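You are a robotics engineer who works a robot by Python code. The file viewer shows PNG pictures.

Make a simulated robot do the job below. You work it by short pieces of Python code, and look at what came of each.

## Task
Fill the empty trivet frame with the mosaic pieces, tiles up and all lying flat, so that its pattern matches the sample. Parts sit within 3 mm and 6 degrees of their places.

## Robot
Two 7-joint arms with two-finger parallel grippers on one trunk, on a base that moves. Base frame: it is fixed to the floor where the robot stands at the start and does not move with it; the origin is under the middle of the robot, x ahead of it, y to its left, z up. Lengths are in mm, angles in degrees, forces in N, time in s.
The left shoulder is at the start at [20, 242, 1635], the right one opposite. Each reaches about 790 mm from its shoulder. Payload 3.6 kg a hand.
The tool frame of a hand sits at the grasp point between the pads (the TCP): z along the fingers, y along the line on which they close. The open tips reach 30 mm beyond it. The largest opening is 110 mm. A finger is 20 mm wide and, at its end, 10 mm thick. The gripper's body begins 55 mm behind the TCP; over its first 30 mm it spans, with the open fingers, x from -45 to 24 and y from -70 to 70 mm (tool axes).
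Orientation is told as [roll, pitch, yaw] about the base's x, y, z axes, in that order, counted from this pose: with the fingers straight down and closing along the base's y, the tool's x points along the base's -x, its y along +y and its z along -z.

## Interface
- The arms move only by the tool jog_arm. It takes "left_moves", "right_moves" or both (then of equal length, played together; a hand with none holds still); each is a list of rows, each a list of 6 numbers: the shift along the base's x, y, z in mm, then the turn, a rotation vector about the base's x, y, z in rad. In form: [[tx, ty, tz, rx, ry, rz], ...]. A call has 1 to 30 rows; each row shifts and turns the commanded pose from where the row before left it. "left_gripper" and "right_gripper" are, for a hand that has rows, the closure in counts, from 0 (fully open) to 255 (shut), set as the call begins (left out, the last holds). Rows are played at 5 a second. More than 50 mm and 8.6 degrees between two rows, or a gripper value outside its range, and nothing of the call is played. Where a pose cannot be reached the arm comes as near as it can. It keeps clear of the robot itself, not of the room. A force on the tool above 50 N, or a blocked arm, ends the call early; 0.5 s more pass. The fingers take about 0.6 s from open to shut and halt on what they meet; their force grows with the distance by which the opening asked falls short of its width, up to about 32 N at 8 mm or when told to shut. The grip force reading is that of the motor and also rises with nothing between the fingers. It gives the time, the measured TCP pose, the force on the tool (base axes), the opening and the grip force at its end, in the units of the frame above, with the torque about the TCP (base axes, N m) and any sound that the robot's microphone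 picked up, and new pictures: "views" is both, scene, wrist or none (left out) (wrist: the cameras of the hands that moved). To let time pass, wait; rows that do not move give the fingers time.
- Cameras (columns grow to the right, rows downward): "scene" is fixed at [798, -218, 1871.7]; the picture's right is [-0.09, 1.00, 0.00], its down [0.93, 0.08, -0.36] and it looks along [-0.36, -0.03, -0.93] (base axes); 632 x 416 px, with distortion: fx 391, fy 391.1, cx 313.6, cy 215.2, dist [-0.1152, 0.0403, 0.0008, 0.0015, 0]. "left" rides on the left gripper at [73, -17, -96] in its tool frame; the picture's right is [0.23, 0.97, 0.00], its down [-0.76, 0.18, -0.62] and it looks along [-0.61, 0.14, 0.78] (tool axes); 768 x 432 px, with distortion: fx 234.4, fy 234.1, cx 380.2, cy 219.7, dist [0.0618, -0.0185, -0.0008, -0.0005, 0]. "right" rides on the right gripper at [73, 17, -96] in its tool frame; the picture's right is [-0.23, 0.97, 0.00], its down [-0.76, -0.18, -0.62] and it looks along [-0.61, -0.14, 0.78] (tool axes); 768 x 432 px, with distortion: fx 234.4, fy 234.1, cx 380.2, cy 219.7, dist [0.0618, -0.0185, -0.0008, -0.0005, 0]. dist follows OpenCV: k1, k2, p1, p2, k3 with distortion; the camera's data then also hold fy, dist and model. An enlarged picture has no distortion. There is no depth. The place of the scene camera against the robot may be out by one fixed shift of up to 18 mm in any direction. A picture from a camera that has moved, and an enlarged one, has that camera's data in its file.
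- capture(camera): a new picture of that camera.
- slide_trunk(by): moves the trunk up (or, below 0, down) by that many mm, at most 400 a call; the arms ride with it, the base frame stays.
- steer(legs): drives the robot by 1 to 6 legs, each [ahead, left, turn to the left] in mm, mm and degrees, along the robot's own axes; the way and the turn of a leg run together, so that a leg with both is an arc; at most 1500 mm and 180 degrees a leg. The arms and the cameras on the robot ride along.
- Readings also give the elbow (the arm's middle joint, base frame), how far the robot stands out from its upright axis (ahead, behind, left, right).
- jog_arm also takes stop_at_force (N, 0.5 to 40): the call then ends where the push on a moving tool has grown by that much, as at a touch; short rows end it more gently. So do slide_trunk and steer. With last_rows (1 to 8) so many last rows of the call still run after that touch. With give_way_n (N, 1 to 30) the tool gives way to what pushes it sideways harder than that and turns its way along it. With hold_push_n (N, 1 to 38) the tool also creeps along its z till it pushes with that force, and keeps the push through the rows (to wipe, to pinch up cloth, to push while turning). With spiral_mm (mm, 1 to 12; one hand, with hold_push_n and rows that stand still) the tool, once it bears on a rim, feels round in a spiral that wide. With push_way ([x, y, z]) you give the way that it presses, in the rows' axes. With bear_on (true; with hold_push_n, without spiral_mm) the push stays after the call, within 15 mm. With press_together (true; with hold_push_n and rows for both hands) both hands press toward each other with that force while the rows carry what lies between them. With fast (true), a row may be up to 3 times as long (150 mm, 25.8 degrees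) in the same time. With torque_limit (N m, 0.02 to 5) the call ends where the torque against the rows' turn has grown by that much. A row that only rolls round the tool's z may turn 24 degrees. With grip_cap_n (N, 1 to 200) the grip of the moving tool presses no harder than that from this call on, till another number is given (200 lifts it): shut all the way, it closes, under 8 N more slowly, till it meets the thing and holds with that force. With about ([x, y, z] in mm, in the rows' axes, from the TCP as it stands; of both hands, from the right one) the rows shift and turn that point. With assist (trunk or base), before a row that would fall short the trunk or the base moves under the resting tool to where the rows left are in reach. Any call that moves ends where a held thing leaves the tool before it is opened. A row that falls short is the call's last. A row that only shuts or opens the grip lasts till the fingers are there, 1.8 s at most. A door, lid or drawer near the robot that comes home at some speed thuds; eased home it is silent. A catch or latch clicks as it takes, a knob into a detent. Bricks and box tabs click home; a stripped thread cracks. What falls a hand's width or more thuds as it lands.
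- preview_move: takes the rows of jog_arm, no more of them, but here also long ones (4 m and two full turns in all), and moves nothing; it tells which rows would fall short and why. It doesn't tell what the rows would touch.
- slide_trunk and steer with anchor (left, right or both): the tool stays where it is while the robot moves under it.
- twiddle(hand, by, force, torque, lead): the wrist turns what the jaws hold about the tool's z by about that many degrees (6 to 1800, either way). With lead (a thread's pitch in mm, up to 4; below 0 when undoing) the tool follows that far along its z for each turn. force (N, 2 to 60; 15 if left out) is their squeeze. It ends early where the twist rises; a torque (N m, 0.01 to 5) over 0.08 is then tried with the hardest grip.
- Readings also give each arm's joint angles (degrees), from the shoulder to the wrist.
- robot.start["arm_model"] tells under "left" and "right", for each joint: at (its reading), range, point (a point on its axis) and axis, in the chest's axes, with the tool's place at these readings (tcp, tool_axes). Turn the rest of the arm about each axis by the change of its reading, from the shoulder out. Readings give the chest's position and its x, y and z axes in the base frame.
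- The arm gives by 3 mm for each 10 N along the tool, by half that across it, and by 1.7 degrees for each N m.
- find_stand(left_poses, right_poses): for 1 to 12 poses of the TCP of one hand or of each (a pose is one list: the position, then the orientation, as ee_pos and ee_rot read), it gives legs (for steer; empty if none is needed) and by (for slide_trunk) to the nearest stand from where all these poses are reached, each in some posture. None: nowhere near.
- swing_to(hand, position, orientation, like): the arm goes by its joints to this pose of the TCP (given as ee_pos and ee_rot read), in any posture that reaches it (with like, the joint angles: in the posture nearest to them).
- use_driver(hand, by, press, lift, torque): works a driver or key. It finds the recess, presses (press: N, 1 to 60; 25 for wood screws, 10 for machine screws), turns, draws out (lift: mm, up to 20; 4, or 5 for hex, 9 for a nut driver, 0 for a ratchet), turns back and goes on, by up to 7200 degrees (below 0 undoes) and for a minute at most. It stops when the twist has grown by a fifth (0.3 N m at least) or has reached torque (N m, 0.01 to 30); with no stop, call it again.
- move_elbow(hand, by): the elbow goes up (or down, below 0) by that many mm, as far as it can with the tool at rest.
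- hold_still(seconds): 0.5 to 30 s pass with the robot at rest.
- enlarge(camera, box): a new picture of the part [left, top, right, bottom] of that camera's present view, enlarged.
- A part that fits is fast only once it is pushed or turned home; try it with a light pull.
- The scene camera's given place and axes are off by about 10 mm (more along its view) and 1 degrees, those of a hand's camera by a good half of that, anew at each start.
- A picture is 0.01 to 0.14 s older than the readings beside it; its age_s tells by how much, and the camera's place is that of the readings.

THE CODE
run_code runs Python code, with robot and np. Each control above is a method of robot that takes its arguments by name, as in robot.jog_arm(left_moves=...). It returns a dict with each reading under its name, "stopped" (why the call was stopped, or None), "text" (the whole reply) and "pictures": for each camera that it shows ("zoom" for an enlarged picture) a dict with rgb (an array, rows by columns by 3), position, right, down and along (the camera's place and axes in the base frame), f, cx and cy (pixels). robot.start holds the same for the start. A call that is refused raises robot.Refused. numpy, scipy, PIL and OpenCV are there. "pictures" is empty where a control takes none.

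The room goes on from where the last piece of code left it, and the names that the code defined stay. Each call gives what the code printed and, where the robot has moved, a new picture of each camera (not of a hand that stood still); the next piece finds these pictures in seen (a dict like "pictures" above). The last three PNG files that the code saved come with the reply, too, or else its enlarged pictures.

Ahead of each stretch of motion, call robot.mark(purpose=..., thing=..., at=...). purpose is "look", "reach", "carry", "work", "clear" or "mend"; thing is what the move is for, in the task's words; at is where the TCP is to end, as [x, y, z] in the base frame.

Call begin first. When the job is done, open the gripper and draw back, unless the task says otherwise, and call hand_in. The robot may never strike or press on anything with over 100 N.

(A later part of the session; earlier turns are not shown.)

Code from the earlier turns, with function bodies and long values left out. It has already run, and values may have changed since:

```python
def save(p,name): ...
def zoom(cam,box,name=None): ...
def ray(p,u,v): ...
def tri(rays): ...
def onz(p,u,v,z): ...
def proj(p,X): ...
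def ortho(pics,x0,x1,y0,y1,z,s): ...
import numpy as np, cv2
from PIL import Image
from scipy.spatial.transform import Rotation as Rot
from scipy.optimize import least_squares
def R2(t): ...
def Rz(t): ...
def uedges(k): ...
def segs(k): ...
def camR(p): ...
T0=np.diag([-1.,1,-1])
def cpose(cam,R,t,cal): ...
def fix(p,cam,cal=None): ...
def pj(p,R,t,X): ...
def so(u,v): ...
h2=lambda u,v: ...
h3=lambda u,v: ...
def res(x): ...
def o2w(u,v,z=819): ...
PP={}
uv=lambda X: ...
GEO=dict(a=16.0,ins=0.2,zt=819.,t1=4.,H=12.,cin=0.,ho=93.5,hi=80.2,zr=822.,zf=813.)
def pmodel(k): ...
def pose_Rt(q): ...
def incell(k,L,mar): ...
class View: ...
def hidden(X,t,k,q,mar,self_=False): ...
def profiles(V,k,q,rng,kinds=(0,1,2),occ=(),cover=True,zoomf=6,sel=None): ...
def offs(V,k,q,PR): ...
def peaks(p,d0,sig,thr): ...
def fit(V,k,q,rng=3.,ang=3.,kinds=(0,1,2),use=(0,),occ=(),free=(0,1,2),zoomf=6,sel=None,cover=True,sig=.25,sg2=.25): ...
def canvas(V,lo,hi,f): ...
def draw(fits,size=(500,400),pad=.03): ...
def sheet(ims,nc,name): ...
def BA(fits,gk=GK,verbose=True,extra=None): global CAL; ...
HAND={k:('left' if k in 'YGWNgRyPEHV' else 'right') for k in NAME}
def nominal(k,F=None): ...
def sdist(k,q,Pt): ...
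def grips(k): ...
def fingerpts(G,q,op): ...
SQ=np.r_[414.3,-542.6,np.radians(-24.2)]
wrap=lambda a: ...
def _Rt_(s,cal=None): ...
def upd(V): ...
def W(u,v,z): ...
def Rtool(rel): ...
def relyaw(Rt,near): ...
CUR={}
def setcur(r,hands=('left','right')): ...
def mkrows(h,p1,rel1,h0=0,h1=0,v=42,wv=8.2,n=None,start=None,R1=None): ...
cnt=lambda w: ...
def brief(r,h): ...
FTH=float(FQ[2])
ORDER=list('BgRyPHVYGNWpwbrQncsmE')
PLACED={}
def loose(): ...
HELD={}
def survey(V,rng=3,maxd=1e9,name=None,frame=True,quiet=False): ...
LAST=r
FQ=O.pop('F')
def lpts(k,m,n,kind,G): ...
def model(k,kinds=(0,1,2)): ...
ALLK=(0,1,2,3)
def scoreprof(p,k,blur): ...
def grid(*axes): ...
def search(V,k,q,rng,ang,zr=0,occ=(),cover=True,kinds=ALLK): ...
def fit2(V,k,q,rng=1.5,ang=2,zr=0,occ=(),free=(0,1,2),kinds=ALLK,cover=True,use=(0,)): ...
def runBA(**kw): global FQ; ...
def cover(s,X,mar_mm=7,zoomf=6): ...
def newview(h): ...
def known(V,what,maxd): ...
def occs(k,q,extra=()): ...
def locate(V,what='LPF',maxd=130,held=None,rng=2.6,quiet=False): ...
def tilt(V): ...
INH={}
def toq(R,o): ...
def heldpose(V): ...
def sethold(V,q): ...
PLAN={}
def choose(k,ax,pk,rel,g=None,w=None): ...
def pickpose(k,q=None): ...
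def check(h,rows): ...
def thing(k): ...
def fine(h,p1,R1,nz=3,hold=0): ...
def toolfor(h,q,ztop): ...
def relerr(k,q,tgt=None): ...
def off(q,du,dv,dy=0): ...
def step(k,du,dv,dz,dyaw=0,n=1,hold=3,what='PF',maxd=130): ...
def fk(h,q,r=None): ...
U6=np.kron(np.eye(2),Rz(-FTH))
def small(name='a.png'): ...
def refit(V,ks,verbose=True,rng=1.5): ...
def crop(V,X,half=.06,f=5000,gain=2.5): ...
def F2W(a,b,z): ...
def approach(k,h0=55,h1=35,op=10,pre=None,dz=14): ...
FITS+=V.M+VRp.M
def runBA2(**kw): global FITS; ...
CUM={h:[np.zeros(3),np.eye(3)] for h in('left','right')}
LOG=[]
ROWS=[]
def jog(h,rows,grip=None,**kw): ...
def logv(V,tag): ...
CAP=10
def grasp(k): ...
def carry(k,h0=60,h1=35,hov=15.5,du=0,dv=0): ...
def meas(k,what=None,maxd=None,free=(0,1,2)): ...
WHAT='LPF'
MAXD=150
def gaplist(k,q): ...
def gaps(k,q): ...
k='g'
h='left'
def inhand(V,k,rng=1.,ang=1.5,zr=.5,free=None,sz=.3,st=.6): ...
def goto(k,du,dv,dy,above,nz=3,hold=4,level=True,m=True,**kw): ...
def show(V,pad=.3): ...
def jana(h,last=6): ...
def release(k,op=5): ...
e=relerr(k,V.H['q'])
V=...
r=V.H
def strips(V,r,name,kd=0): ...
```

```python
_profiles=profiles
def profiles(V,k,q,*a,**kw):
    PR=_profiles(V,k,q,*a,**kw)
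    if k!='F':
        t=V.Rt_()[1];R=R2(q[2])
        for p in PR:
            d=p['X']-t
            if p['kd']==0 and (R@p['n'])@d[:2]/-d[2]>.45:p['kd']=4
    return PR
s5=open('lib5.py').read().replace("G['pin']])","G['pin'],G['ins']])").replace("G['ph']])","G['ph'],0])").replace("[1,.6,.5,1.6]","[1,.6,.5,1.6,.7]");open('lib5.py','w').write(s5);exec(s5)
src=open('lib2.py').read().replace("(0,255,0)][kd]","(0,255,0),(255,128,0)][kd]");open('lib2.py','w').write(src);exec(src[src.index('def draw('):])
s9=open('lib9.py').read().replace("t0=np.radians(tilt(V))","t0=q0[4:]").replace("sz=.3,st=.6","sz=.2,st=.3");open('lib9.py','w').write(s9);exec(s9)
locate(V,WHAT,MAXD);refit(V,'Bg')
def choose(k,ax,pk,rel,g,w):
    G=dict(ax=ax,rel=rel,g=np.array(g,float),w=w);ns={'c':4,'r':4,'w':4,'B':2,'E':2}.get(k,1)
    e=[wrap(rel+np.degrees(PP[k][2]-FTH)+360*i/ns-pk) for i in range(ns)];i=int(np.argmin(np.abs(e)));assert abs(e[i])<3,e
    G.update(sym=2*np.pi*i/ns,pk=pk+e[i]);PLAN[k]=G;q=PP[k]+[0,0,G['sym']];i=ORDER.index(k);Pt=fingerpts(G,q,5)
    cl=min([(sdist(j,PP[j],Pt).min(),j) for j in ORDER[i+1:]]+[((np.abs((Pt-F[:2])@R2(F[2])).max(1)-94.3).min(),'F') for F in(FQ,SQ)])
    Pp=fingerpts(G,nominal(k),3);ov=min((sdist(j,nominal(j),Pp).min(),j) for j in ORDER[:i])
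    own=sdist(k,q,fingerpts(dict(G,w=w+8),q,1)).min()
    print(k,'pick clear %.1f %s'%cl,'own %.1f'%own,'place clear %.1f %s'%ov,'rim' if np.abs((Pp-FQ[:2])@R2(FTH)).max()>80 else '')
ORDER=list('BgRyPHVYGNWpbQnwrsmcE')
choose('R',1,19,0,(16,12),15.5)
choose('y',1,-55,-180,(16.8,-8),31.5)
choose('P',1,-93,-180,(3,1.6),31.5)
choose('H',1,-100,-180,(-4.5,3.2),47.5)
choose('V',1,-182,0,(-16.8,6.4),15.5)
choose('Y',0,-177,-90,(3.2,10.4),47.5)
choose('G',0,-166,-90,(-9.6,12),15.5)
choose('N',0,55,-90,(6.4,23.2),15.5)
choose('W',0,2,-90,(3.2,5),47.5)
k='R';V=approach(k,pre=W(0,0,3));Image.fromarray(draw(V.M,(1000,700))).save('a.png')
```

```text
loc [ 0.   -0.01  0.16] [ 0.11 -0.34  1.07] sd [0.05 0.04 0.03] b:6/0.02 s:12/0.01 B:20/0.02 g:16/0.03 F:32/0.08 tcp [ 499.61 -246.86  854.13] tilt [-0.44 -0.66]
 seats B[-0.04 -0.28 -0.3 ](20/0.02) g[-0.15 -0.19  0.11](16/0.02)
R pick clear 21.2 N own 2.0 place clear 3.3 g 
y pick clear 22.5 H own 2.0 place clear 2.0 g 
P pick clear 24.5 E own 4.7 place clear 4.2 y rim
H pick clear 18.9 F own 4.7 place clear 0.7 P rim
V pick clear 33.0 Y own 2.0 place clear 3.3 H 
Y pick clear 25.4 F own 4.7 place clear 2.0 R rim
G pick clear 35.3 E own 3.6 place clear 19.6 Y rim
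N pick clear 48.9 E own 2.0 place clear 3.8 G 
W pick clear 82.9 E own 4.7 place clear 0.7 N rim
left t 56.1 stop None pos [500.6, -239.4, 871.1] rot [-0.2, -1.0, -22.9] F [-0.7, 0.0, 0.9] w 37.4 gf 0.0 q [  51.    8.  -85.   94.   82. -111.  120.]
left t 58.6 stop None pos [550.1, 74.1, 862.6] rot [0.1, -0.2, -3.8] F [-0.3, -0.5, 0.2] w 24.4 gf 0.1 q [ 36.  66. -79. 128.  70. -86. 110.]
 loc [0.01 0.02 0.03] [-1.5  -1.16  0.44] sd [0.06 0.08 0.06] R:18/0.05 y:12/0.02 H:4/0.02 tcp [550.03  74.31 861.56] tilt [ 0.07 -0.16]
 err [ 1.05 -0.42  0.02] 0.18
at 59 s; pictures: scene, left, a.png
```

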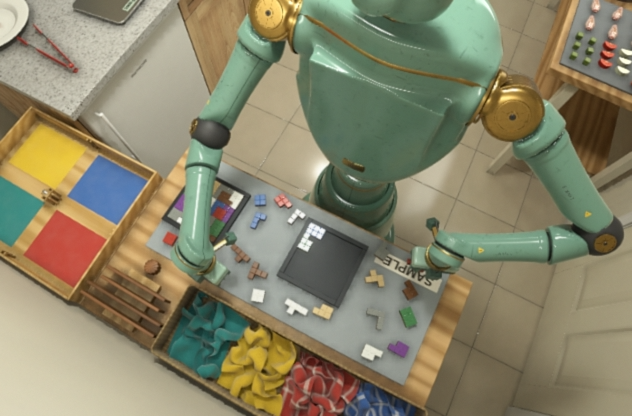

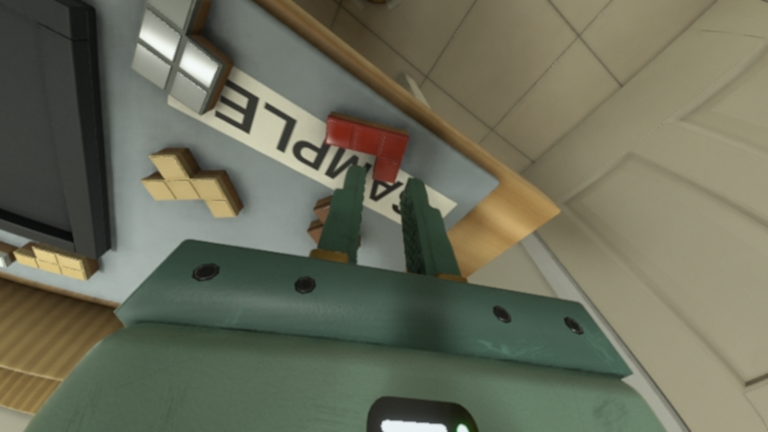

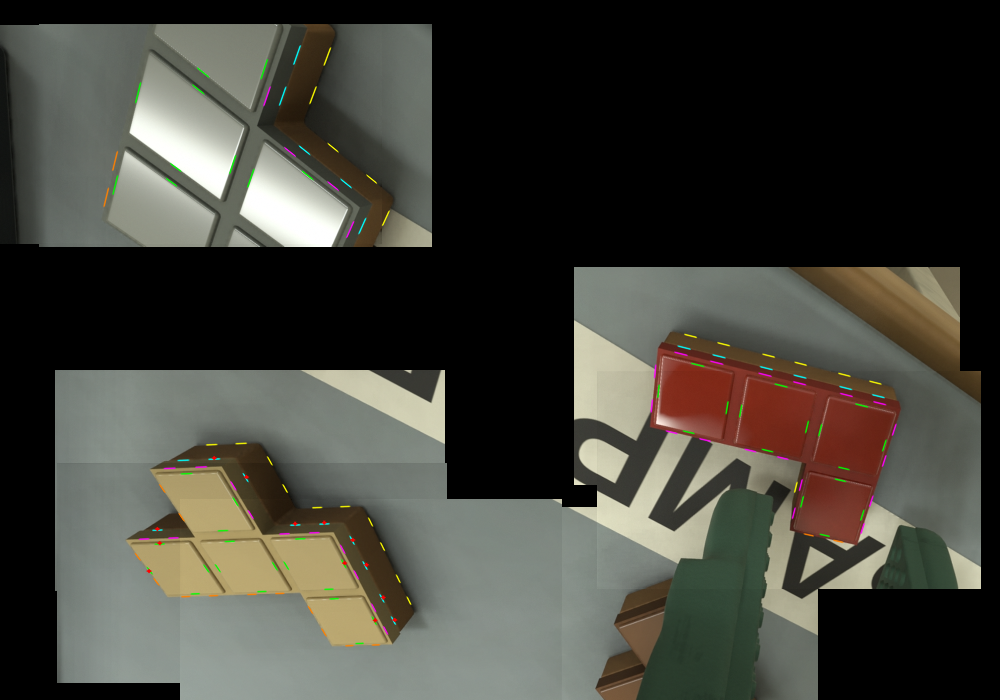

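```python
PLAN['R']['dep']=6.;PLAN['y']['dep']=6.;PLAN['V']['dep']=6.;PLAN['N']['dep']=6.
logv(V,'hover');FITS+=V.M
V=grasp(k);im=draw([V.H],(700,550),.15)
carry(k,hov=15,dv=.6);V=meas(k);refit(V,'Bg');sheet([im,draw([V.H],(700,550),.3)],2,'a.png')
```

```text
track hover [ 0.4  -0.83  0.52] [ 0.28 -0.12  0.11]
left t 59.5 stop None pos [549.8, 74.4, 844.8] rot [0.2, 0.2, -4.2] F [0.4, 0.6, 0.0] w 24.4 gf 0.0 q [ 35.  65. -80. 125.  68. -83. 109.]
left t 60.8 stop None pos [549.4, 74.0, 845.0] rot [0.2, 0.4, -4.2] F [0.4, -0.8, 0.2] w 14.9 gf 9.4 q [ 35.  65. -80. 125.  68. -84. 109.]
 loc [-0.02  0.01  0.07] [-0.07 -0.53  0.39] sd [0.15 0.12 0.13] y:12/0.02 N:4/0.02 tcp [548.58  74.57 845.06] tilt [0.19 0.36]
  track grip [ 0.09 -1.14  0.04] [ 0.31  0.28 -0.08]
 gripped R dz 0.02 [ 15.6  -12.06  23.56] 8 0.004
left t 64.3 stop None pos [515.3, -208.0, 867.2] rot [0.0, 0.0, -23.0] F [-0.6, -0.9, 0.2] w 14.9 gf 8.8 q [  50.   14.  -84.   99.   83. -111.  118.]
 loc [-0.06 -0.01  0.  ] [-0.08 -0.66  0.71] sd [0.06 0.06 0.04] s:7/0.04 B:16/0.02 g:9/0.01 F:54/0.06 tcp [ 515.23 -207.5   865.95] tilt [ 0.03 -0.03]
 held R slip [-0.08  0.05  0.15] -0.00 tilt [-0.24 -0.3 ] in tool [ 15.69 -12.05  23.42] n 9 rms 0.012 sd [0.03 0.03] 0.11
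  track place R [-1.02 -0.2   0.84] [ 0.26 -0.22 -0.2 ]
 => off nominal [-1.07  1.52 -0.12] above seat 15.87 gaps -u -0.57(B) +u 1.49(g) -v 2.30(g)
 seats B[-0.05 -0.31 -0.31](16/0.02)
at 64 s; pictures: scene, left, a.png
```

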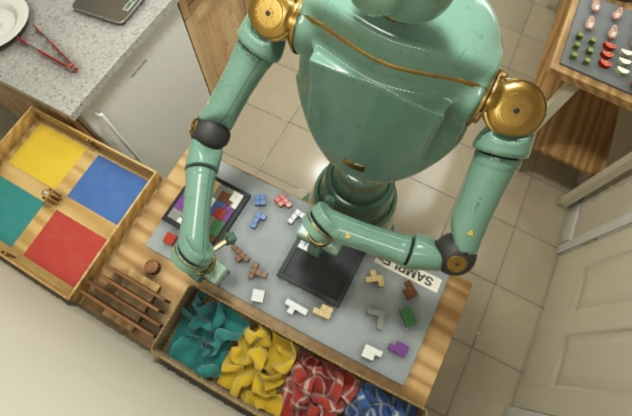

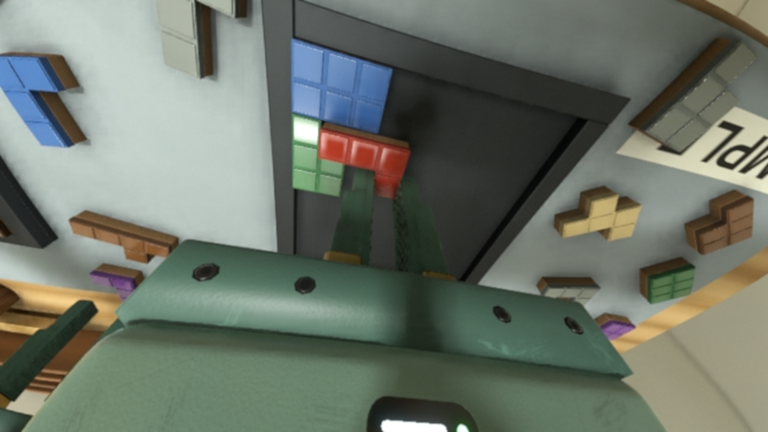

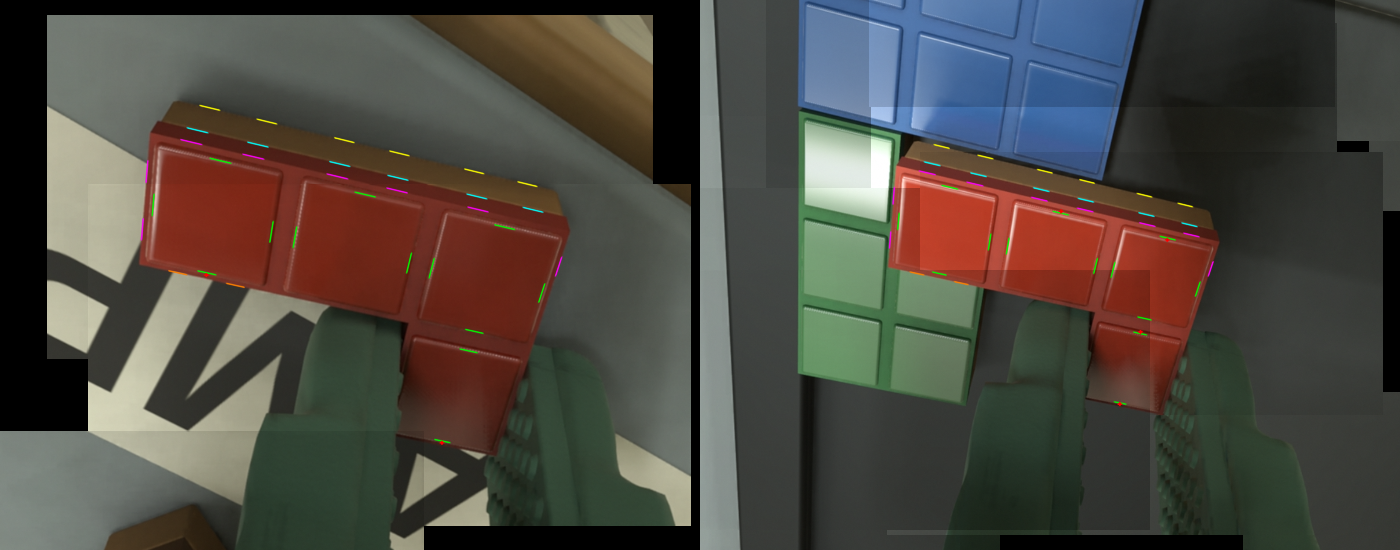

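```python
lib=r'''
def bottom(q):
    R,o=pose_Rt(q);return np.r_[(o-13*R[:,2])[:2],q[2]]
def best(k,want=.9,bias=(0,0),reg=.25):
    def f(x):
        g=np.array([a[2] for a in gaplist(k,off(nominal(k),*x))])
        return np.r_[np.maximum(want-g,0)**2*3,(x[:2]-bias)*reg,x[2]*.5]
    x=least_squares(f,np.zeros(3)).x;return x,min(a[2] for a in gaplist(k,off(nominal(k),*x)))
def align(k,V,tries=3,above=14.2,need=.2):
    x,m=best(k);print(' target',x,'min gap %.2f'%m)
    for i in range(tries+1):
        q=V.H['q'];g=min(a[2] for a in gaplist(k,bottom(q)));z=q[3]-GEO['zp']
        if g>=min(need,m*.45)+.06*max(0,z-14.5):print(' ALIGNED gap %.2f'%g);return V,True
        if i==tries:break
        V=goto(k,*x,above,nz=1,level=np.degrees(np.linalg.norm(q[4:]))>.6)
    return V,False
def sink(k,above,n=1,**kw):
    h=HAND[k];z=(CUR[h]['p']+CUR[h]['R']@INH[h][1])[2]-GEO['zp']
    jog(h,[[0,0,float(above-z)/n,0,0,0]]*n+[[0.]*6]*3,**kw);return meas(k)
'''
open('lib10.py','w').write(lib);exec(lib)
V,ok=align(k,V)
if ok:V=sink(k,10.5)
show(V)
```

```text
target [ 0.07  0.08 -0.41] min gap 0.41
left t 65.4 stop None pos [517.2, -209.1, 865.3] rot [0.0, 0.0, -23.0] F [0.2, -0.6, 0.5] w 14.9 gf 8.8 q [  50.   13.  -84.   98.   82. -111.  117.]
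 loc [-0.03 -0.02  0.1 ] [ 0.37 -0.2  -0.38] sd [0.05 0.06 0.04] s:6/0.06 B:20/0.01 g:8/0.02 F:52/0.06 tcp [ 516.03 -210.22  864.11] tilt [0.03 0.  ]
 held R slip [ 0.04  0.01 -0.07] 0.02 tilt [-0.2  -0.32] in tool [ 15.65 -12.03  23.48] n 9 rms 0.003 sd [0.03 0.03] 0.11
  track place R [-0.42 -0.88  0.68] [ 0.25 -0.19  0.1 ]
 => off nominal [ 0.75 -0.65 -0.1 ] above seat 13.98 gaps -u 1.25(B) +u -0.34(g) -v 0.13(g)
left t 66.5 stop None pos [517.3, -209.3, 864.0] rot [0.1, 0.0, -23.5] F [0.5, -0.3, -0.6] w 14.9 gf 9.1 q [  50.   13.  -84.   98.   82. -110.  116.]
 loc [-0.02 -0.02  0.01] [-0.47 -0.1  -0.25] sd [0.05 0.06 0.04] s:6/0.05 B:20/0.02 g:9/0.01 F:53/0.05 tcp [ 516.26 -209.37  863.63] tilt [0.03 0.01]
 held R slip [-0.09 -0.02  0.17] 0.06 tilt [-0.03 -0.28] in tool [ 15.72 -12.08  23.32] n 9 rms 0.031 sd [0.04 0.03] 0.11
  track place R [ 0.07 -0.64 -0.02] [ 0.24 -0.18 -0.09]
 => off nominal [ 0.46  0.31 -0.54] above seat 13.67 gaps -u 0.86(B) +u 0.05(g) -v 1.06(g)
left t 67.6 stop None pos [515.3, -208.9, 864.9] rot [0.1, 0.0, -23.5] F [0.6, 0.1, 0.2] w 14.9 gf 9.3 q [  50.   13.  -84.   98.   83. -111.  117.]
 loc [-0.05  0.    0.  ] [0.16 0.03 0.41] sd [0.05 0.06 0.04] s:7/0.04 B:16/0.02 g:8/0.01 F:53/0.02 tcp [ 515.08 -209.41  864.56] tilt [ 0.04 -0.04]
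 held R slip [ 0.06  0.02 -0.17] 0.05 tilt [-0.03 -0.46] in tool [ 15.68 -12.04  23.48] n 9 rms 0.010 sd [0.03 0.03] 0.11
  track place R [-0.59 -0.94  0.38] [ 0.28 -0.23 -0.2 ]
 => off nominal [-0.55 -0.14 -0.48] above seat 14.41 gaps -u -0.12(B) +u 1.04(g) -v 0.62(g)
at 68 s; pictures: scene, a.png
```

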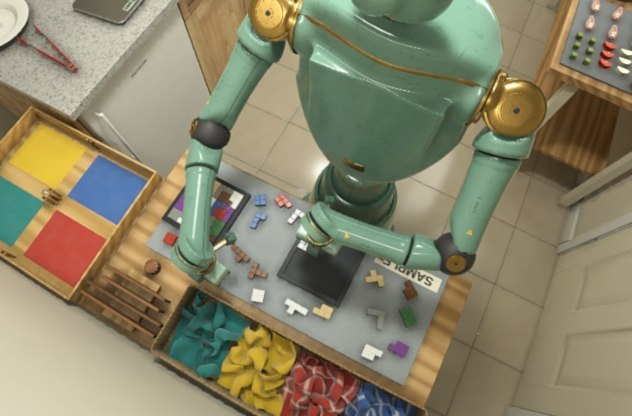

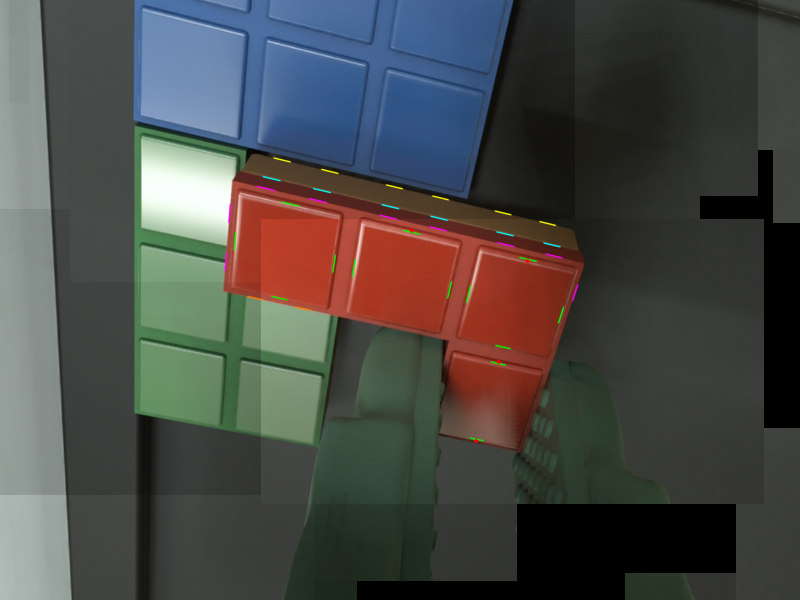

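```python
jana('left',12)
```

```text
place g cmd [  0.525  -0.179 -13.961  -0.291  -0.728   0.225] got [ -0.106   0.445 -14.288  -0.452  -0.716   0.344]
   cmd [-1.395 -0.107 -0.408 -1.69  -3.423  2.751 -1.924] 
   got [-1.515  0.111 -0.386 -1.43  -3.579  2.925 -1.872] 
   read [-1.5  0.1 -0.3 -1.3 -3.7  2.9 -1.9]
place g cmd [ 0.332 -0.939 -0.348  0.    -0.    -0.112] got [-0.128 -0.977 -0.545  0.089  0.    -0.028]
   cmd [-0.003 -0.188  0.001 -0.28  -0.062  0.095 -0.225] 
   got [-0.021 -0.237 -0.062 -0.287 -0.047 -0.007 -0.018] 
   read [ 0.  -0.2 -0.1 -0.4  0.  -0.1 -0.1]
place g cmd [ 0.619  0.035 -0.116 -0.    -0.    -0.052] got [ 0.343  0.063  0.544 -0.077 -0.003 -0.006]
   cmd [ 0.023 -0.017  0.038 -0.124 -0.009  0.067 -0.188] 
   got [ 0.042  0.057  0.063  0.08   0.048  0.014 -0.041] 
   read [0.  0.  0.1 0.1 0.1 0.1 0. ]
open cmd [0. 0. 0. 0. 0. 0.] got [ 0.859 -0.566  0.007  0.063  0.103 -0.041]
   cmd [0. 0. 0. 0. 0. 0. 0.] 
   got [ 0.077 -0.181  0.065 -0.356  0.165 -0.011 -0.209] 
   read [ 0.1 -0.1  0.  -0.3  0.1  0.  -0.2]
grip cmd [ -1.132  -0.022 -16.017  -0.127   0.116  -0.18 ] got [ -1.441  -0.327 -16.497  -0.091   0.521  -0.364]
   cmd [-1.323 -1.293 -0.547 -2.679 -2.226  2.311 -1.465] 
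   got [-1.178 -1.484 -0.606 -2.902 -1.669  2.042 -1.725] 
   read [-1.4 -1.5 -0.5 -2.8 -1.8  2.1 -1.7]
place R cmd [ 1.201 -1.523 -1.674 -0.    -0.    -0.291] got [ 1.799 -2.196 -1.836 -0.007  0.031  0.001]
   cmd [-0.08  -0.349  0.024 -0.693 -0.282  0.324 -0.728] 
   got [-0.072 -0.495  0.082 -0.941 -0.274  0.367 -0.573] 
   read [-0.1 -0.5  0.  -1.  -0.3  0.3 -0.5]
place R cmd [-0.617  0.642  0.222  0.     0.    -0.313] got [-0.119  0.877 -0.476 -0.008  0.006 -0.497]
   cmd [-0.     0.143 -0.048  0.241  0.033 -0.045 -0.184] 
   got [-0.043  0.156 -0.023  0.083 -0.08   0.115 -0.591] 
   read [ 0.   0.2  0.   0.1 -0.1  0.1 -0.6]
place R cmd [-0.412 -0.197  0.526 -0.     0.     0.121] got [-1.073 -0.496  0.922  0.036 -0.043  0.007]
   cmd [ 0.031 -0.01  -0.019  0.122  0.087 -0.116  0.29 ] 
   got [ 0.057 -0.045 -0.1    0.264  0.122 -0.252  0.427] 
   read [ 0.1  0.  -0.1  0.3  0.2 -0.2  0.4]
null [ 0.524  0.055 -0.604 -0.     0.155  0.571  0.088]
[[ 7.343  2.897  4.542 -3.181 -3.279 -1.32   0.001]
 [ 0.07   8.718 -1.681 -3.24  -0.49  -2.55  -0.002]
 [ 4.974 -2.916  4.045  3.451 -0.001 -0.001 -0.   ]
 [ 0.009  0.699 -0.693 -0.676 -0.148 -0.769 -0.   ]
 [-1.     0.007 -0.236 -0.111  0.989  0.398 -0.001]
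 [ 0.     0.715  0.68  -0.728 -0.014  0.5    1.   ]]
at 68 s; pictures: none, as the robot has not moved
```

```python
L=[l for l in LOG if l['h']=='left']
for l in L:
    eu=Rot.from_matrix(l['Rt']@T0.T).as_euler('xyz',degrees=True)
    print(l['tag'].ljust(8),'cum',l['tcp']-l['e'],'true',l['tcp'],'e',l['e']-L[0]['e'],'eul',eu)
C=np.array([l['tcp']-l['e'] for l in L]);T=np.array([l['tcp'] for l in L]);grp=np.r_[0,np.cumsum(np.linalg.norm(np.diff(C,axis=0),axis=1)>30)]
for nm,th in(('base',0),('robot',-22.5)):
    c=C@Rz(np.radians(th));t=T@Rz(np.radians(th))
    for qn in(1.,.5):
      for j in range(3):
        out=[]
        for ph in np.arange(0,1,.1):
            e=t[:,j]-np.round(c[:,j]/qn+ph)*qn;e=e-np.array([e[grp==g].mean() for g in grp]);out.append(e.std())
        e=t[:,j]-c[:,j];e=e-np.array([e[grp==g].mean() for g in grp]);print(nm,qn,j,'none %.2f'%e.std(),np.array(out))
```

```text
hover    cum [0. 0. 0.] true [ 735.6  -125.44  861.59] e [0. 0. 0.] eul [  -0.23    0.28 -179.15]
grip     cum [ -0.53   0.46 -14.04] true [ 735.07 -126.16  847.91] e [ 0.   -1.18  0.36] eul [   0.26   -0.32 -179.16]
place g  cum [-235.93 -119.34    6.46] true [ 499.14 -245.53  868.43] e [-0.54 -0.75  0.38] eul [  0.22  -0.16 -23.2 ]
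place g  cum [-235.52 -119.71   -7.5 ] true [ 499.21 -245.08  854.14] e [-0.87  0.07  0.05] eul [ -0.23  -0.88 -22.85]
place g  cum [-235.58 -120.71   -7.85] true [ 498.71 -245.93  853.6 ] e [-1.31  0.21 -0.15] eul [ -0.14  -0.88 -22.88]
place g  cum [-234.99 -120.92   -7.96] true [ 499.05 -246.01  854.14] e [-1.56  0.35  0.51] eul [ -0.22  -0.88 -22.88]
open     cum [-234.99 -120.92   -7.96] true [ 499.63 -246.86  854.15] e [-0.99 -0.51  0.52] eul [ -0.16  -0.78 -22.92]
hover    cum [-185.62  200.67   -0.55] true [550.03  74.31 861.56] e [ 0.05 -0.92  0.52] eul [ 0.08 -0.15 -3.78]
grip     cum [-186.67  201.09  -16.57] true [548.58  74.57 845.06] e [-0.36 -1.08  0.04] eul [ 0.17  0.37 -4.14]
place R  cum [-219.36  -82.27    3.51] true [ 515.23 -207.5   865.95] e [-1.02  0.21  0.84] eul [  0.03  -0.02 -23.07]
place R  cum [-218.84  -84.14    1.84] true [ 516.03 -210.22  864.11] e [-0.73 -0.64  0.68] eul [  0.03   0.01 -23.07]
place R  cum [-219.16  -83.31    2.06] true [ 516.26 -209.37  863.63] e [-0.18 -0.62 -0.02] eul [  0.02   0.02 -23.57]
place R  cum [-219.62  -83.33    2.59] true [ 515.08 -209.41  864.56] e [-0.91 -0.64  0.38] eul [  0.06  -0.02 -23.56]
base 1.0 0 none 0.29 [0.36 0.4  0.44 0.44 0.44 0.4  0.4  0.29 0.29 0.36]
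base 1.0 1 none 0.41 [0.46 0.55 0.55 0.5  0.5  0.47 0.36 0.45 0.36 0.46]
base 1.0 2 none 0.27 [0.33 0.3  0.3  0.3  0.41 0.38 0.38 0.34 0.34 0.34]
base 0.5 0 none 0.29 [0.29 0.29 0.3  0.33 0.28 0.34 0.31 0.33 0.35 0.29]
base 0.5 1 none 0.41 [0.41 0.36 0.45 0.45 0.43 0.43 0.43 0.43 0.45 0.45]
base 0.5 2 none 0.27 [0.25 0.25 0.31 0.31 0.39 0.31 0.26 0.28 0.28 0.25]
robot 1.0 0 none 0.38 [0.49 0.4  0.37 0.38 0.42 0.44 0.47 0.53 0.54 0.43]
robot 1.0 1 none 0.33 [0.35 0.48 0.46 0.48 0.49 0.42 0.29 0.29 0.29 0.29]
robot 1.0 2 none 0.27 [0.33 0.3  0.3  0.3  0.41 0.38 0.38 0.34 0.34 0.34]
robot 0.5 0 none 0.38 [0.41 0.4  0.37 0.37 0.38 0.41 0.44 0.39 0.39 0.41]
robot 0.5 1 none 0.33 [0.3  0.36 0.37 0.37 0.37 0.34 0.35 0.35 0.37 0.34]
robot 0.5 2 none 0.27 [0.25 0.25 0.31 0.31 0.39 0.31 0.26 0.28 0.28 0.25]
at 68 s; pictures: none, as the robot has not moved
```

```python
lib=r'''
def meanpos(k):
    h=HAND[k];L=[l['e'] for l in LOG if l['h']==h and l['tag']=='place '+k and not l.get('touch')];A=[l['e'] for l in LOG if l['h']==h and l['tag'].startswith('place') and not l.get('touch')]
    if not L:return CUR[h]['p']
    return CUM[h][0]+(np.sum(L,0)+.6*np.mean(A,0))/(len(L)+.6)
def goto(k,du,dv,dy,above,nz=1,hold=3,level=True,m=True,**kw):
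    h=HAND[k];q=off(nominal(k),du,dv,dy);p,Rt=toolfor(h,q,GEO['zp']+above)
    if not level:
        cur=toq(CUR[h]['R']@INH[h][0],np.zeros(3));d=wrap(np.degrees(q[2]-cur[2]));Rt=Rz(np.radians(d if abs(d)>.27 else 0))@CUR[h]['R']
        p=np.r_[q[:2],GEO['zp']+above]-Rt@INH[h][1];p[:2]+=13*(Rt@INH[h][0])[:2,2]
    CUR[h]['p']=meanpos(k)
    jog(h,fine(h,p,Rt,nz,hold),**kw)
    if m:return meas(k)
def align(k,V,tries=3,above=14.2,need=.12):
    x,m=best(k);print(' target',x,'min gap %.2f'%m)
    for i in range(tries+1):
        q=V.H['q'];g=min(a[2] for a in gaplist(k,bottom(q)));z=q[3]-GEO['zp']
        if g>=min(need,m*.45)+.08*max(0,z-14.5):print(' ALIGNED gap %.2f'%g);return V,True
        if i==tries:break
        V=goto(k,*x,above,nz=1,level=np.degrees(np.linalg.norm(q[4:]))>.8)
    return V,False
'''
open('lib11.py','w').write(lib);exec(lib)
V,ok=align(k,V,2)
if ok:V=sink(k,9.5)
show(V)
```

```text
target [ 0.07  0.08 -0.41] min gap 0.41
left t 68.5 stop None pos [515.6, -208.4, 866.1] rot [0.1, 0.0, -23.6] F [0.7, 0.1, -0.4] w 14.9 gf 8.8 q [  50.   13.  -84.   98.   83. -111.  117.]
 loc [-0.04  0.02 -0.02] [-1.34 -0.14  0.74] sd [0.05 0.06 0.04] s:7/0.03 B:16/0.02 g:9/0.01 F:54/0.05 tcp [ 515.31 -208.61  865.12] tilt [ 0.02 -0.06]
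 held R slip [-0.09 -0.04  0.2 ] 0.01 tilt [ 0.14 -0.42] in tool [ 15.75 -12.11  23.28] n 9 rms 0.050 sd [0.04 0.03] 0.11
  track place R [-1.14 -0.01  1.22] [ 0.27 -0.25 -0.21]
 => off nominal [-0.71  0.62 -0.47] above seat 15.16 gaps -u -0.28(B) +u 1.20(g) -v 1.37(g)
left t 69.4 stop None pos [515.9, -208.6, 865.6] rot [0.2, 0.0, -23.6] F [-0.3, -0.3, 0.7] w 14.9 gf 8.8 q [  50.   13.  -84.   98.   83. -111.  117.]
 loc [-0.05  0.01 -0.02] [-1.34 -0.13  0.66] sd [0.05 0.06 0.04] s:7/0.04 B:16/0.02 g:9/0.02 F:54/0.03 tcp [ 515.62 -208.8   864.64] tilt [ 0.02 -0.06]
 held R slip [-0.04  0.01  0.12] 0.06 tilt [ 0.33 -0.46] in tool [ 15.78 -12.12  23.17] n 9 rms 0.050 sd [0.04 0.03] 0.11
  track place R [-0.98  0.01  1.09] [ 0.27 -0.25 -0.2 ]
 => off nominal [-0.39  0.55 -0.41] above seat 14.80 gaps -u 0.07(B) +u 0.87(g) -v 1.31(g)
at 69 s; pictures: scene, a.png
```

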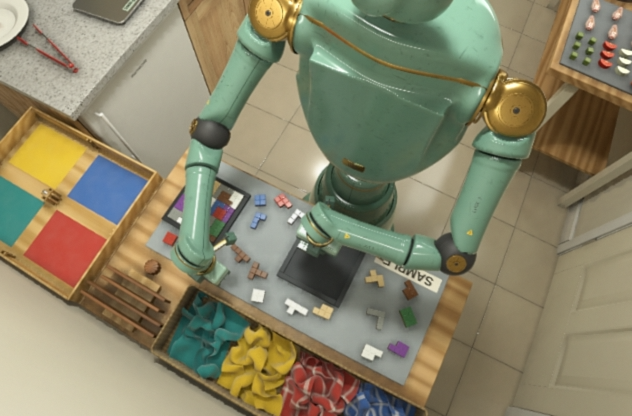

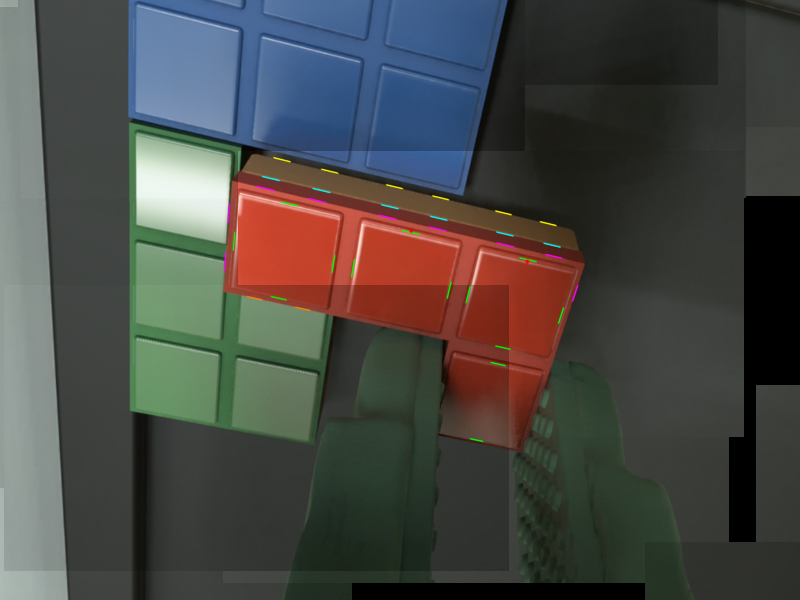

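```python
INH0={}
_grasp=grasp
def grasp(k):
    V=_grasp(k);INH0[V.cam]=INH[V.cam];return V
def meas(k,what=None,maxd=None):
    h=HAND[k];V=newview(h);locate(V,what or WHAT,maxd=maxd or MAXD,held=k);INH[h]=INH0[h];r=inhand(V,k);logv(V,'place '+k)
    if np.linalg.norm(LAST[h+'_ft_force'])>2 or r['q'][3]-GEO['zp']<13:LOG[-1]['touch']=True
    print(' => off nominal',relerr(k,r['q']),'above seat %.2f'%(r['q'][3]-GEO['zp']),'gaps',gaps(k,bottom(r['q'])));return V
q=heldpose(V);q[4:]=np.radians([-.2,-.38]);sethold(V,q);INH[h]=INH0[h]=(INH[h][0],np.array([15.63,-12.05,23.52]))
r=inhand(V,k);print(relerr(k,r['q']),gaps(k,bottom(r['q'])))
jog(h,[np.r_[W(.3,-.2,-4.5),0,0,0].tolist()]+[[0.]*6]*3);V=meas(k);show(V)
```

```text
held R slip [-0.12  0.01  0.24] -0.13 tilt [ 0.   -0.32] in tool [ 15.74 -12.09  23.28] n 9 rms 0.058 sd [0.04 0.03] 0.12
[-0.35  0.57 -0.54] -u 0.12(B) +u 0.79(g) -v 1.35(g)
left t 70.3 stop None pos [515.8, -209.9, 860.7] rot [0.1, 0.0, -23.4] F [-0.7, 0.3, 0.1] w 14.9 gf 9.2 q [  49.   13.  -84.   97.   82. -110.  116.]
 loc [ 0.01 -0.03 -0.02] [-1.14 -0.11  0.18] sd [0.05 0.06 0.04] s:7/0.07 B:16/0.01 g:9/0.01 F:52/0.05 tcp [ 515.64 -209.19  859.3 ] tilt [ 0.01 -0.02]
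 held R slip [-0.08  0.01  0.13] -0.20 tilt [-0.25 -0.33] in tool [ 15.7  -12.07  23.39] n 9 rms 0.005 sd [0.03 0.03] 0.11
  track place R [-1.11 -0.14  0.25] [ 0.24 -0.22 -0.2 ]
 => off nominal [-0.15  0.23 -0.61] above seat 9.25 gaps -u 0.30(B) +u 0.58(g) -v 0.95(g)
at 70 s; pictures: scene, left, a.png
```

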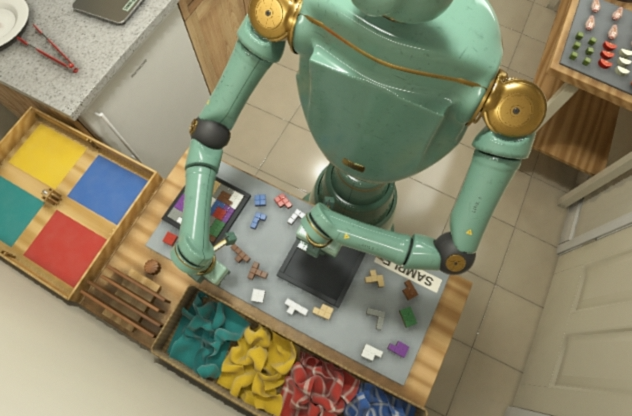

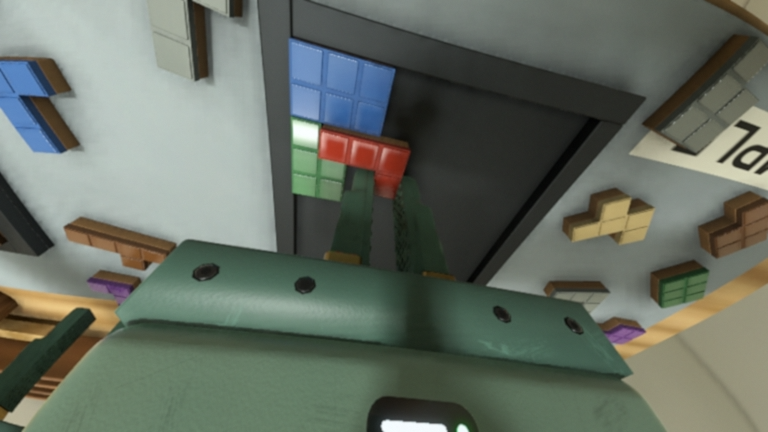

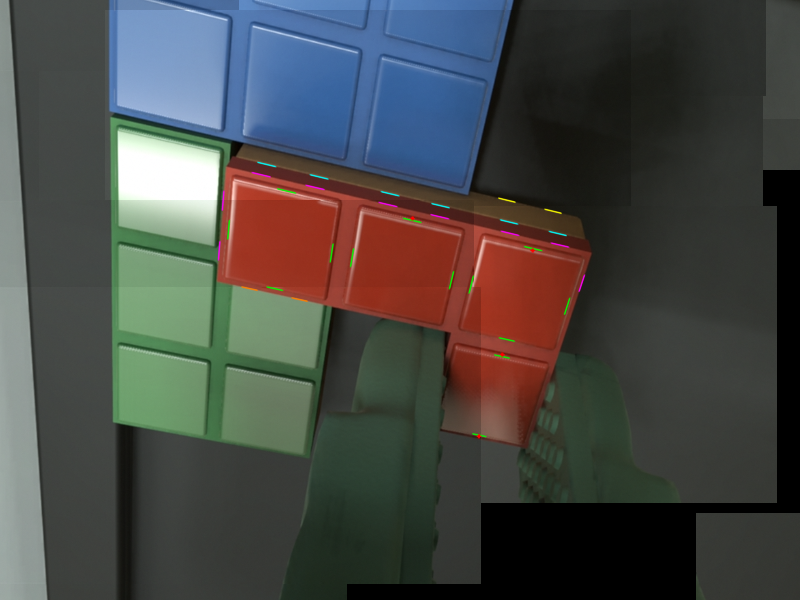

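```python
def seat(k,x,above,tol=.3,tries=1,op=5):
    h=HAND[k]
    for i in range(tries+1):
        q=off(nominal(k),*x);cur=toq(CUR[h]['R']@INH[h][0],np.zeros(3));d=wrap(np.degrees(q[2]-cur[2]));Rt=Rz(np.radians(round(d*2)/2 if abs(d)>.3 else 0))@CUR[h]['R']
        p=np.r_[q[:2],GEO['zp']+above]-Rt@INH[h][1];CUR[h]['p']=.6*CUR[h]['p']+.4*meanpos(k)
        jog(h,fine(h,p,Rt,1,3),grip_cap_n=4);V=meas(k);e=relerr(k,V.H['q'])
        if np.abs(e[:2]-x[:2]).max()<tol:return release(k,op),True
    show(V);return V,False
V,ok=seat(k,np.array([-.05,-.05,-.1]),.2)
```

```text
left t 71.2 stop None pos [516.1, -210.0, 851.6] rot [0.0, 0.0, -23.1] F [-0.6, 0.1, -0.9] w 15.0 gf 4.1 q [  48.   13.  -84.   96.   80. -108.  115.]
 loc [-0.06  0.01 -0.02] [-0.52 -0.77 -0.13] sd [0.05 0.05 0.04] B:20/0.01 g:13/0.03 F:49/0.05 tcp [ 515.17 -209.5   850.3 ] tilt [0.03 0.05]
 held R slip [-0.06  0.01  0.09] -0.21 tilt [-0.22 -0.3 ] in tool [ 15.69 -12.06  23.43] n 9 rms 0.002 sd [0.03 0.03] 0.11
  track place R [-1.26 -0.58  0.48] [ 0.23 -0.15 -0.22]
 => off nominal [-0.37 -0.37 -0.14] above seat 0.24 gaps -u 0.21(B) +u 0.71(g) -v 0.38(g)
left t 72.1 stop None pos [516.4, -210.2, 851.4] rot [0.0, 0.0, -23.1] F [0.1, 0.6, 1.0] w 15.0 gf 3.8 q [  48.   13.  -84.   96.   80. -108.  115.]
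 loc [-0.07  0.01 -0.02] [-0.49 -0.76 -0.05] sd [0.05 0.05 0.04] B:20/0.01 g:13/0.03 F:49/0.04 tcp [ 515.48 -209.69  850.08] tilt [0.03 0.05]
 held R slip [-0.07  0.03  0.2 ] -0.24 tilt [-0.19 -0.28] in tool [ 15.71 -12.05  23.32] n 9 rms 0.004 sd [0.03 0.03] 0.11
  track place R [-0.99 -0.9   0.38] [ 0.23 -0.14 -0.22]
 => off nominal [-0.04 -0.41 -0.17] above seat 0.13 gaps -u 0.54(B) +u 0.39(g) -v 0.35(g)
at 72 s; pictures: scene, left, a.png
```

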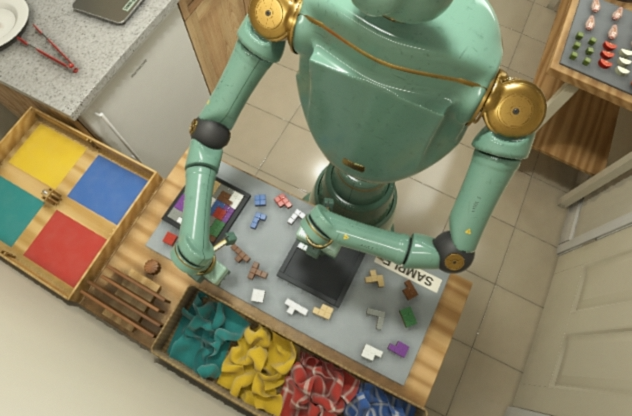

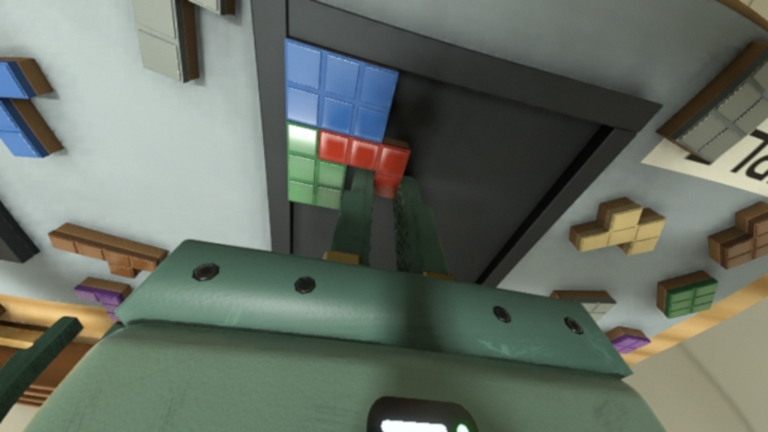

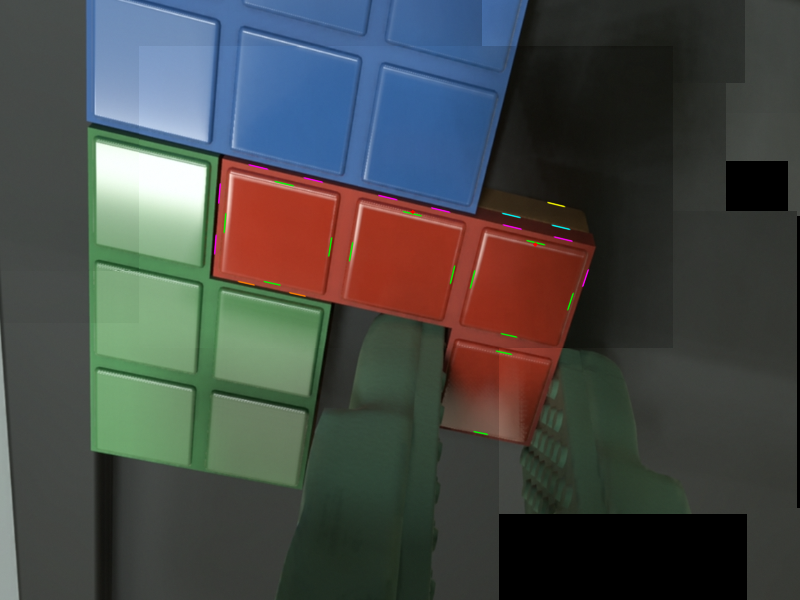

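```python
def clearup(h,k,dz=12):
    robot.mark(purpose='clear',thing=thing(k),at=(CUR[h]['p']+[0,0,dz]).tolist());jog(h,[[0,0,dz*.35,0,0,0],[0,0,dz*.65,0,0,0]],grip_cap_n=CAP)
def approach(k,h0=35,h1=35,op=10,dz=14):
    h=HAND[k];p,rel=pickpose(k);rows=mkrows(h,p+[0,0,dz],rel,h0,h1);check(h,rows)
    robot.mark(purpose='reach',thing=thing(k),at=p.tolist())
    jog(h,rows,cnt(PLAN[k]['w']+op))
    V=newview(h);locate(V,maxd=150);logv(V,'hover');e=V.tcp-p-[0,0,dz];print(' err',e,round(CUR[h]['rel']-rel,2))
    m=[m for m in V.M if m['k']==k][0];assert np.median(np.abs(m['e'][m['kd']==0]))<.15 and np.abs(e).max()<3.5
    return V
V=release(k);im0=draw([V.H],(700,550),.3)
clearup(h,k);k='y';V=approach(k);V=grasp(k)
carry(k,hov=15,du=.4,dv=-.3);V=meas(k);refit(V,'BgR');sheet([im0,draw([V.H],(700,550),.3)],2,'a.png');print(best(k))
```

```text
left t 73.2 stop None pos [516.1, -210.3, 850.3] rot [0.2, 0.2, -23.0] F [-0.3, -0.5, -1.1] w 21.1 gf 0.0 q [  48.   13.  -84.   95.   80. -108.  114.]
 loc [-0.03 -0.    0.14] [-0.44  0.62 -0.25] sd [0.05 0.05 0.04] B:20/0.01 g:13/0.12 F:49/0.03 tcp [ 516.27 -210.01  849.54] tilt [0.1  0.15]
  track open [-0.14 -0.89 -0.16] [ 0.26 -0.03 -0.24]
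 placed R [ 0.01 -0.42 -0.12] n 14 rms 0.009 | free fit dz -0.01 tilt [-0.15 -0.32] rms 0.007
 seats B[-0.06 -0.31 -0.27](20/0.01) g[-0.12 -0.36 -0.08](13/0.01)
 gaps -u 0.54(B) +u 0.49(g) -v 0.50(g)
left t 74.1 stop None pos [515.2, -209.7, 862.1] rot [0.2, 0.2, -23.0] F [-0.8, -0.5, -0.8] w 21.1 gf 0.2 q [  50.   13.  -84.   97.   82. -110.  117.]
left t 76.4 stop None pos [585.8, -32.3, 859.8] rot [-0.2, 0.1, -77.7] F [0.8, 0.0, -0.1] w 41.1 gf 0.1 q [ 45.  46. -79. 115.  79. -98.  43.]
 loc [ 0.01 -0.01 -0.13] [ 0.63 -0.01 -0.16] sd [0.05 0.06 0.03] y:14/0.03 H:14/0.03 G:12/0.01 N:16/0.05 E:16/0.02 F:13/0.04 tcp [585.89 -32.51 859.79] tilt [0.01 0.25]
  track hover [-1.45 -0.72  0.65] [ 0.16 -0.11 -0.08]
 err [-0.07  0.35  0.24] 0.06
left t 77.3 stop None pos [587.4, -33.8, 848.0] rot [-0.1, 0.2, -77.7] F [-0.7, -0.6, -0.9] w 41.1 gf 0.1 q [ 44.  45. -79. 112.  77. -96.  41.]
left t 79.2 stop None pos [587.0, -33.9, 848.2] rot [0.0, -0.3, -77.6] F [-1.0, 1.7, 5.2] w 30.9 gf 9.0 q [ 44.  46. -79. 113.  77. -95.  41.]
 loc [0.02 0.04 0.01] [-0.61  0.96  1.71] sd [0.06 0.06 0.03] H:14/0.02 G:13/0.03 N:3/0.05 E:10/0.01 F:10/0.15 tcp [586.39 -33.24 846.17] tilt [-0.38 -0.02]
  track grip [-0.91 -0.9   1.27] [-0.18 -0.28  0.05]
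 gripped y dz 0.02 [-16.24  -8.02  24.72] 7 0.007
left t 84.1 stop None pos [536.5, -244.8, 866.1] rot [0.1, -0.3, 157.2] F [-0.6, -0.1, -0.4] w 30.9 gf 8.7 q [  55.    8.  -86.   88.   85. -105.  -68.]
 loc [-0.01 -0.01  0.05] [-0.06 -0.85 -1.06] sd [0.09 0.13 0.09] B:8/0.01 g:3/0.01 R:3/0.03 F:5/0.10 tcp [ 536.2  -244.32  864.62] tilt [-0.03  0.3 ]
 held y slip [-0.02 -0.    0.04] 0.03 tilt [-0.16 -0.05] in tool [-16.25  -8.01  24.68] n 7 rms 0.002 sd [0.13 0.03] 0.09
  track place y [-0.72 -0.85 -0.36] [-0.33  0.2  -0.03]
 => off nominal [ 0.63 -0.33 -0.05] above seat 13.35 gaps -u 1.19(R) -v 0.59(g) +v 0.47(R)
 seats 
(array([ 0.34, -0.32,  0.15]), np.float64(0.46825485665119715))
at 84 s; pictures: scene, left, a.png
```

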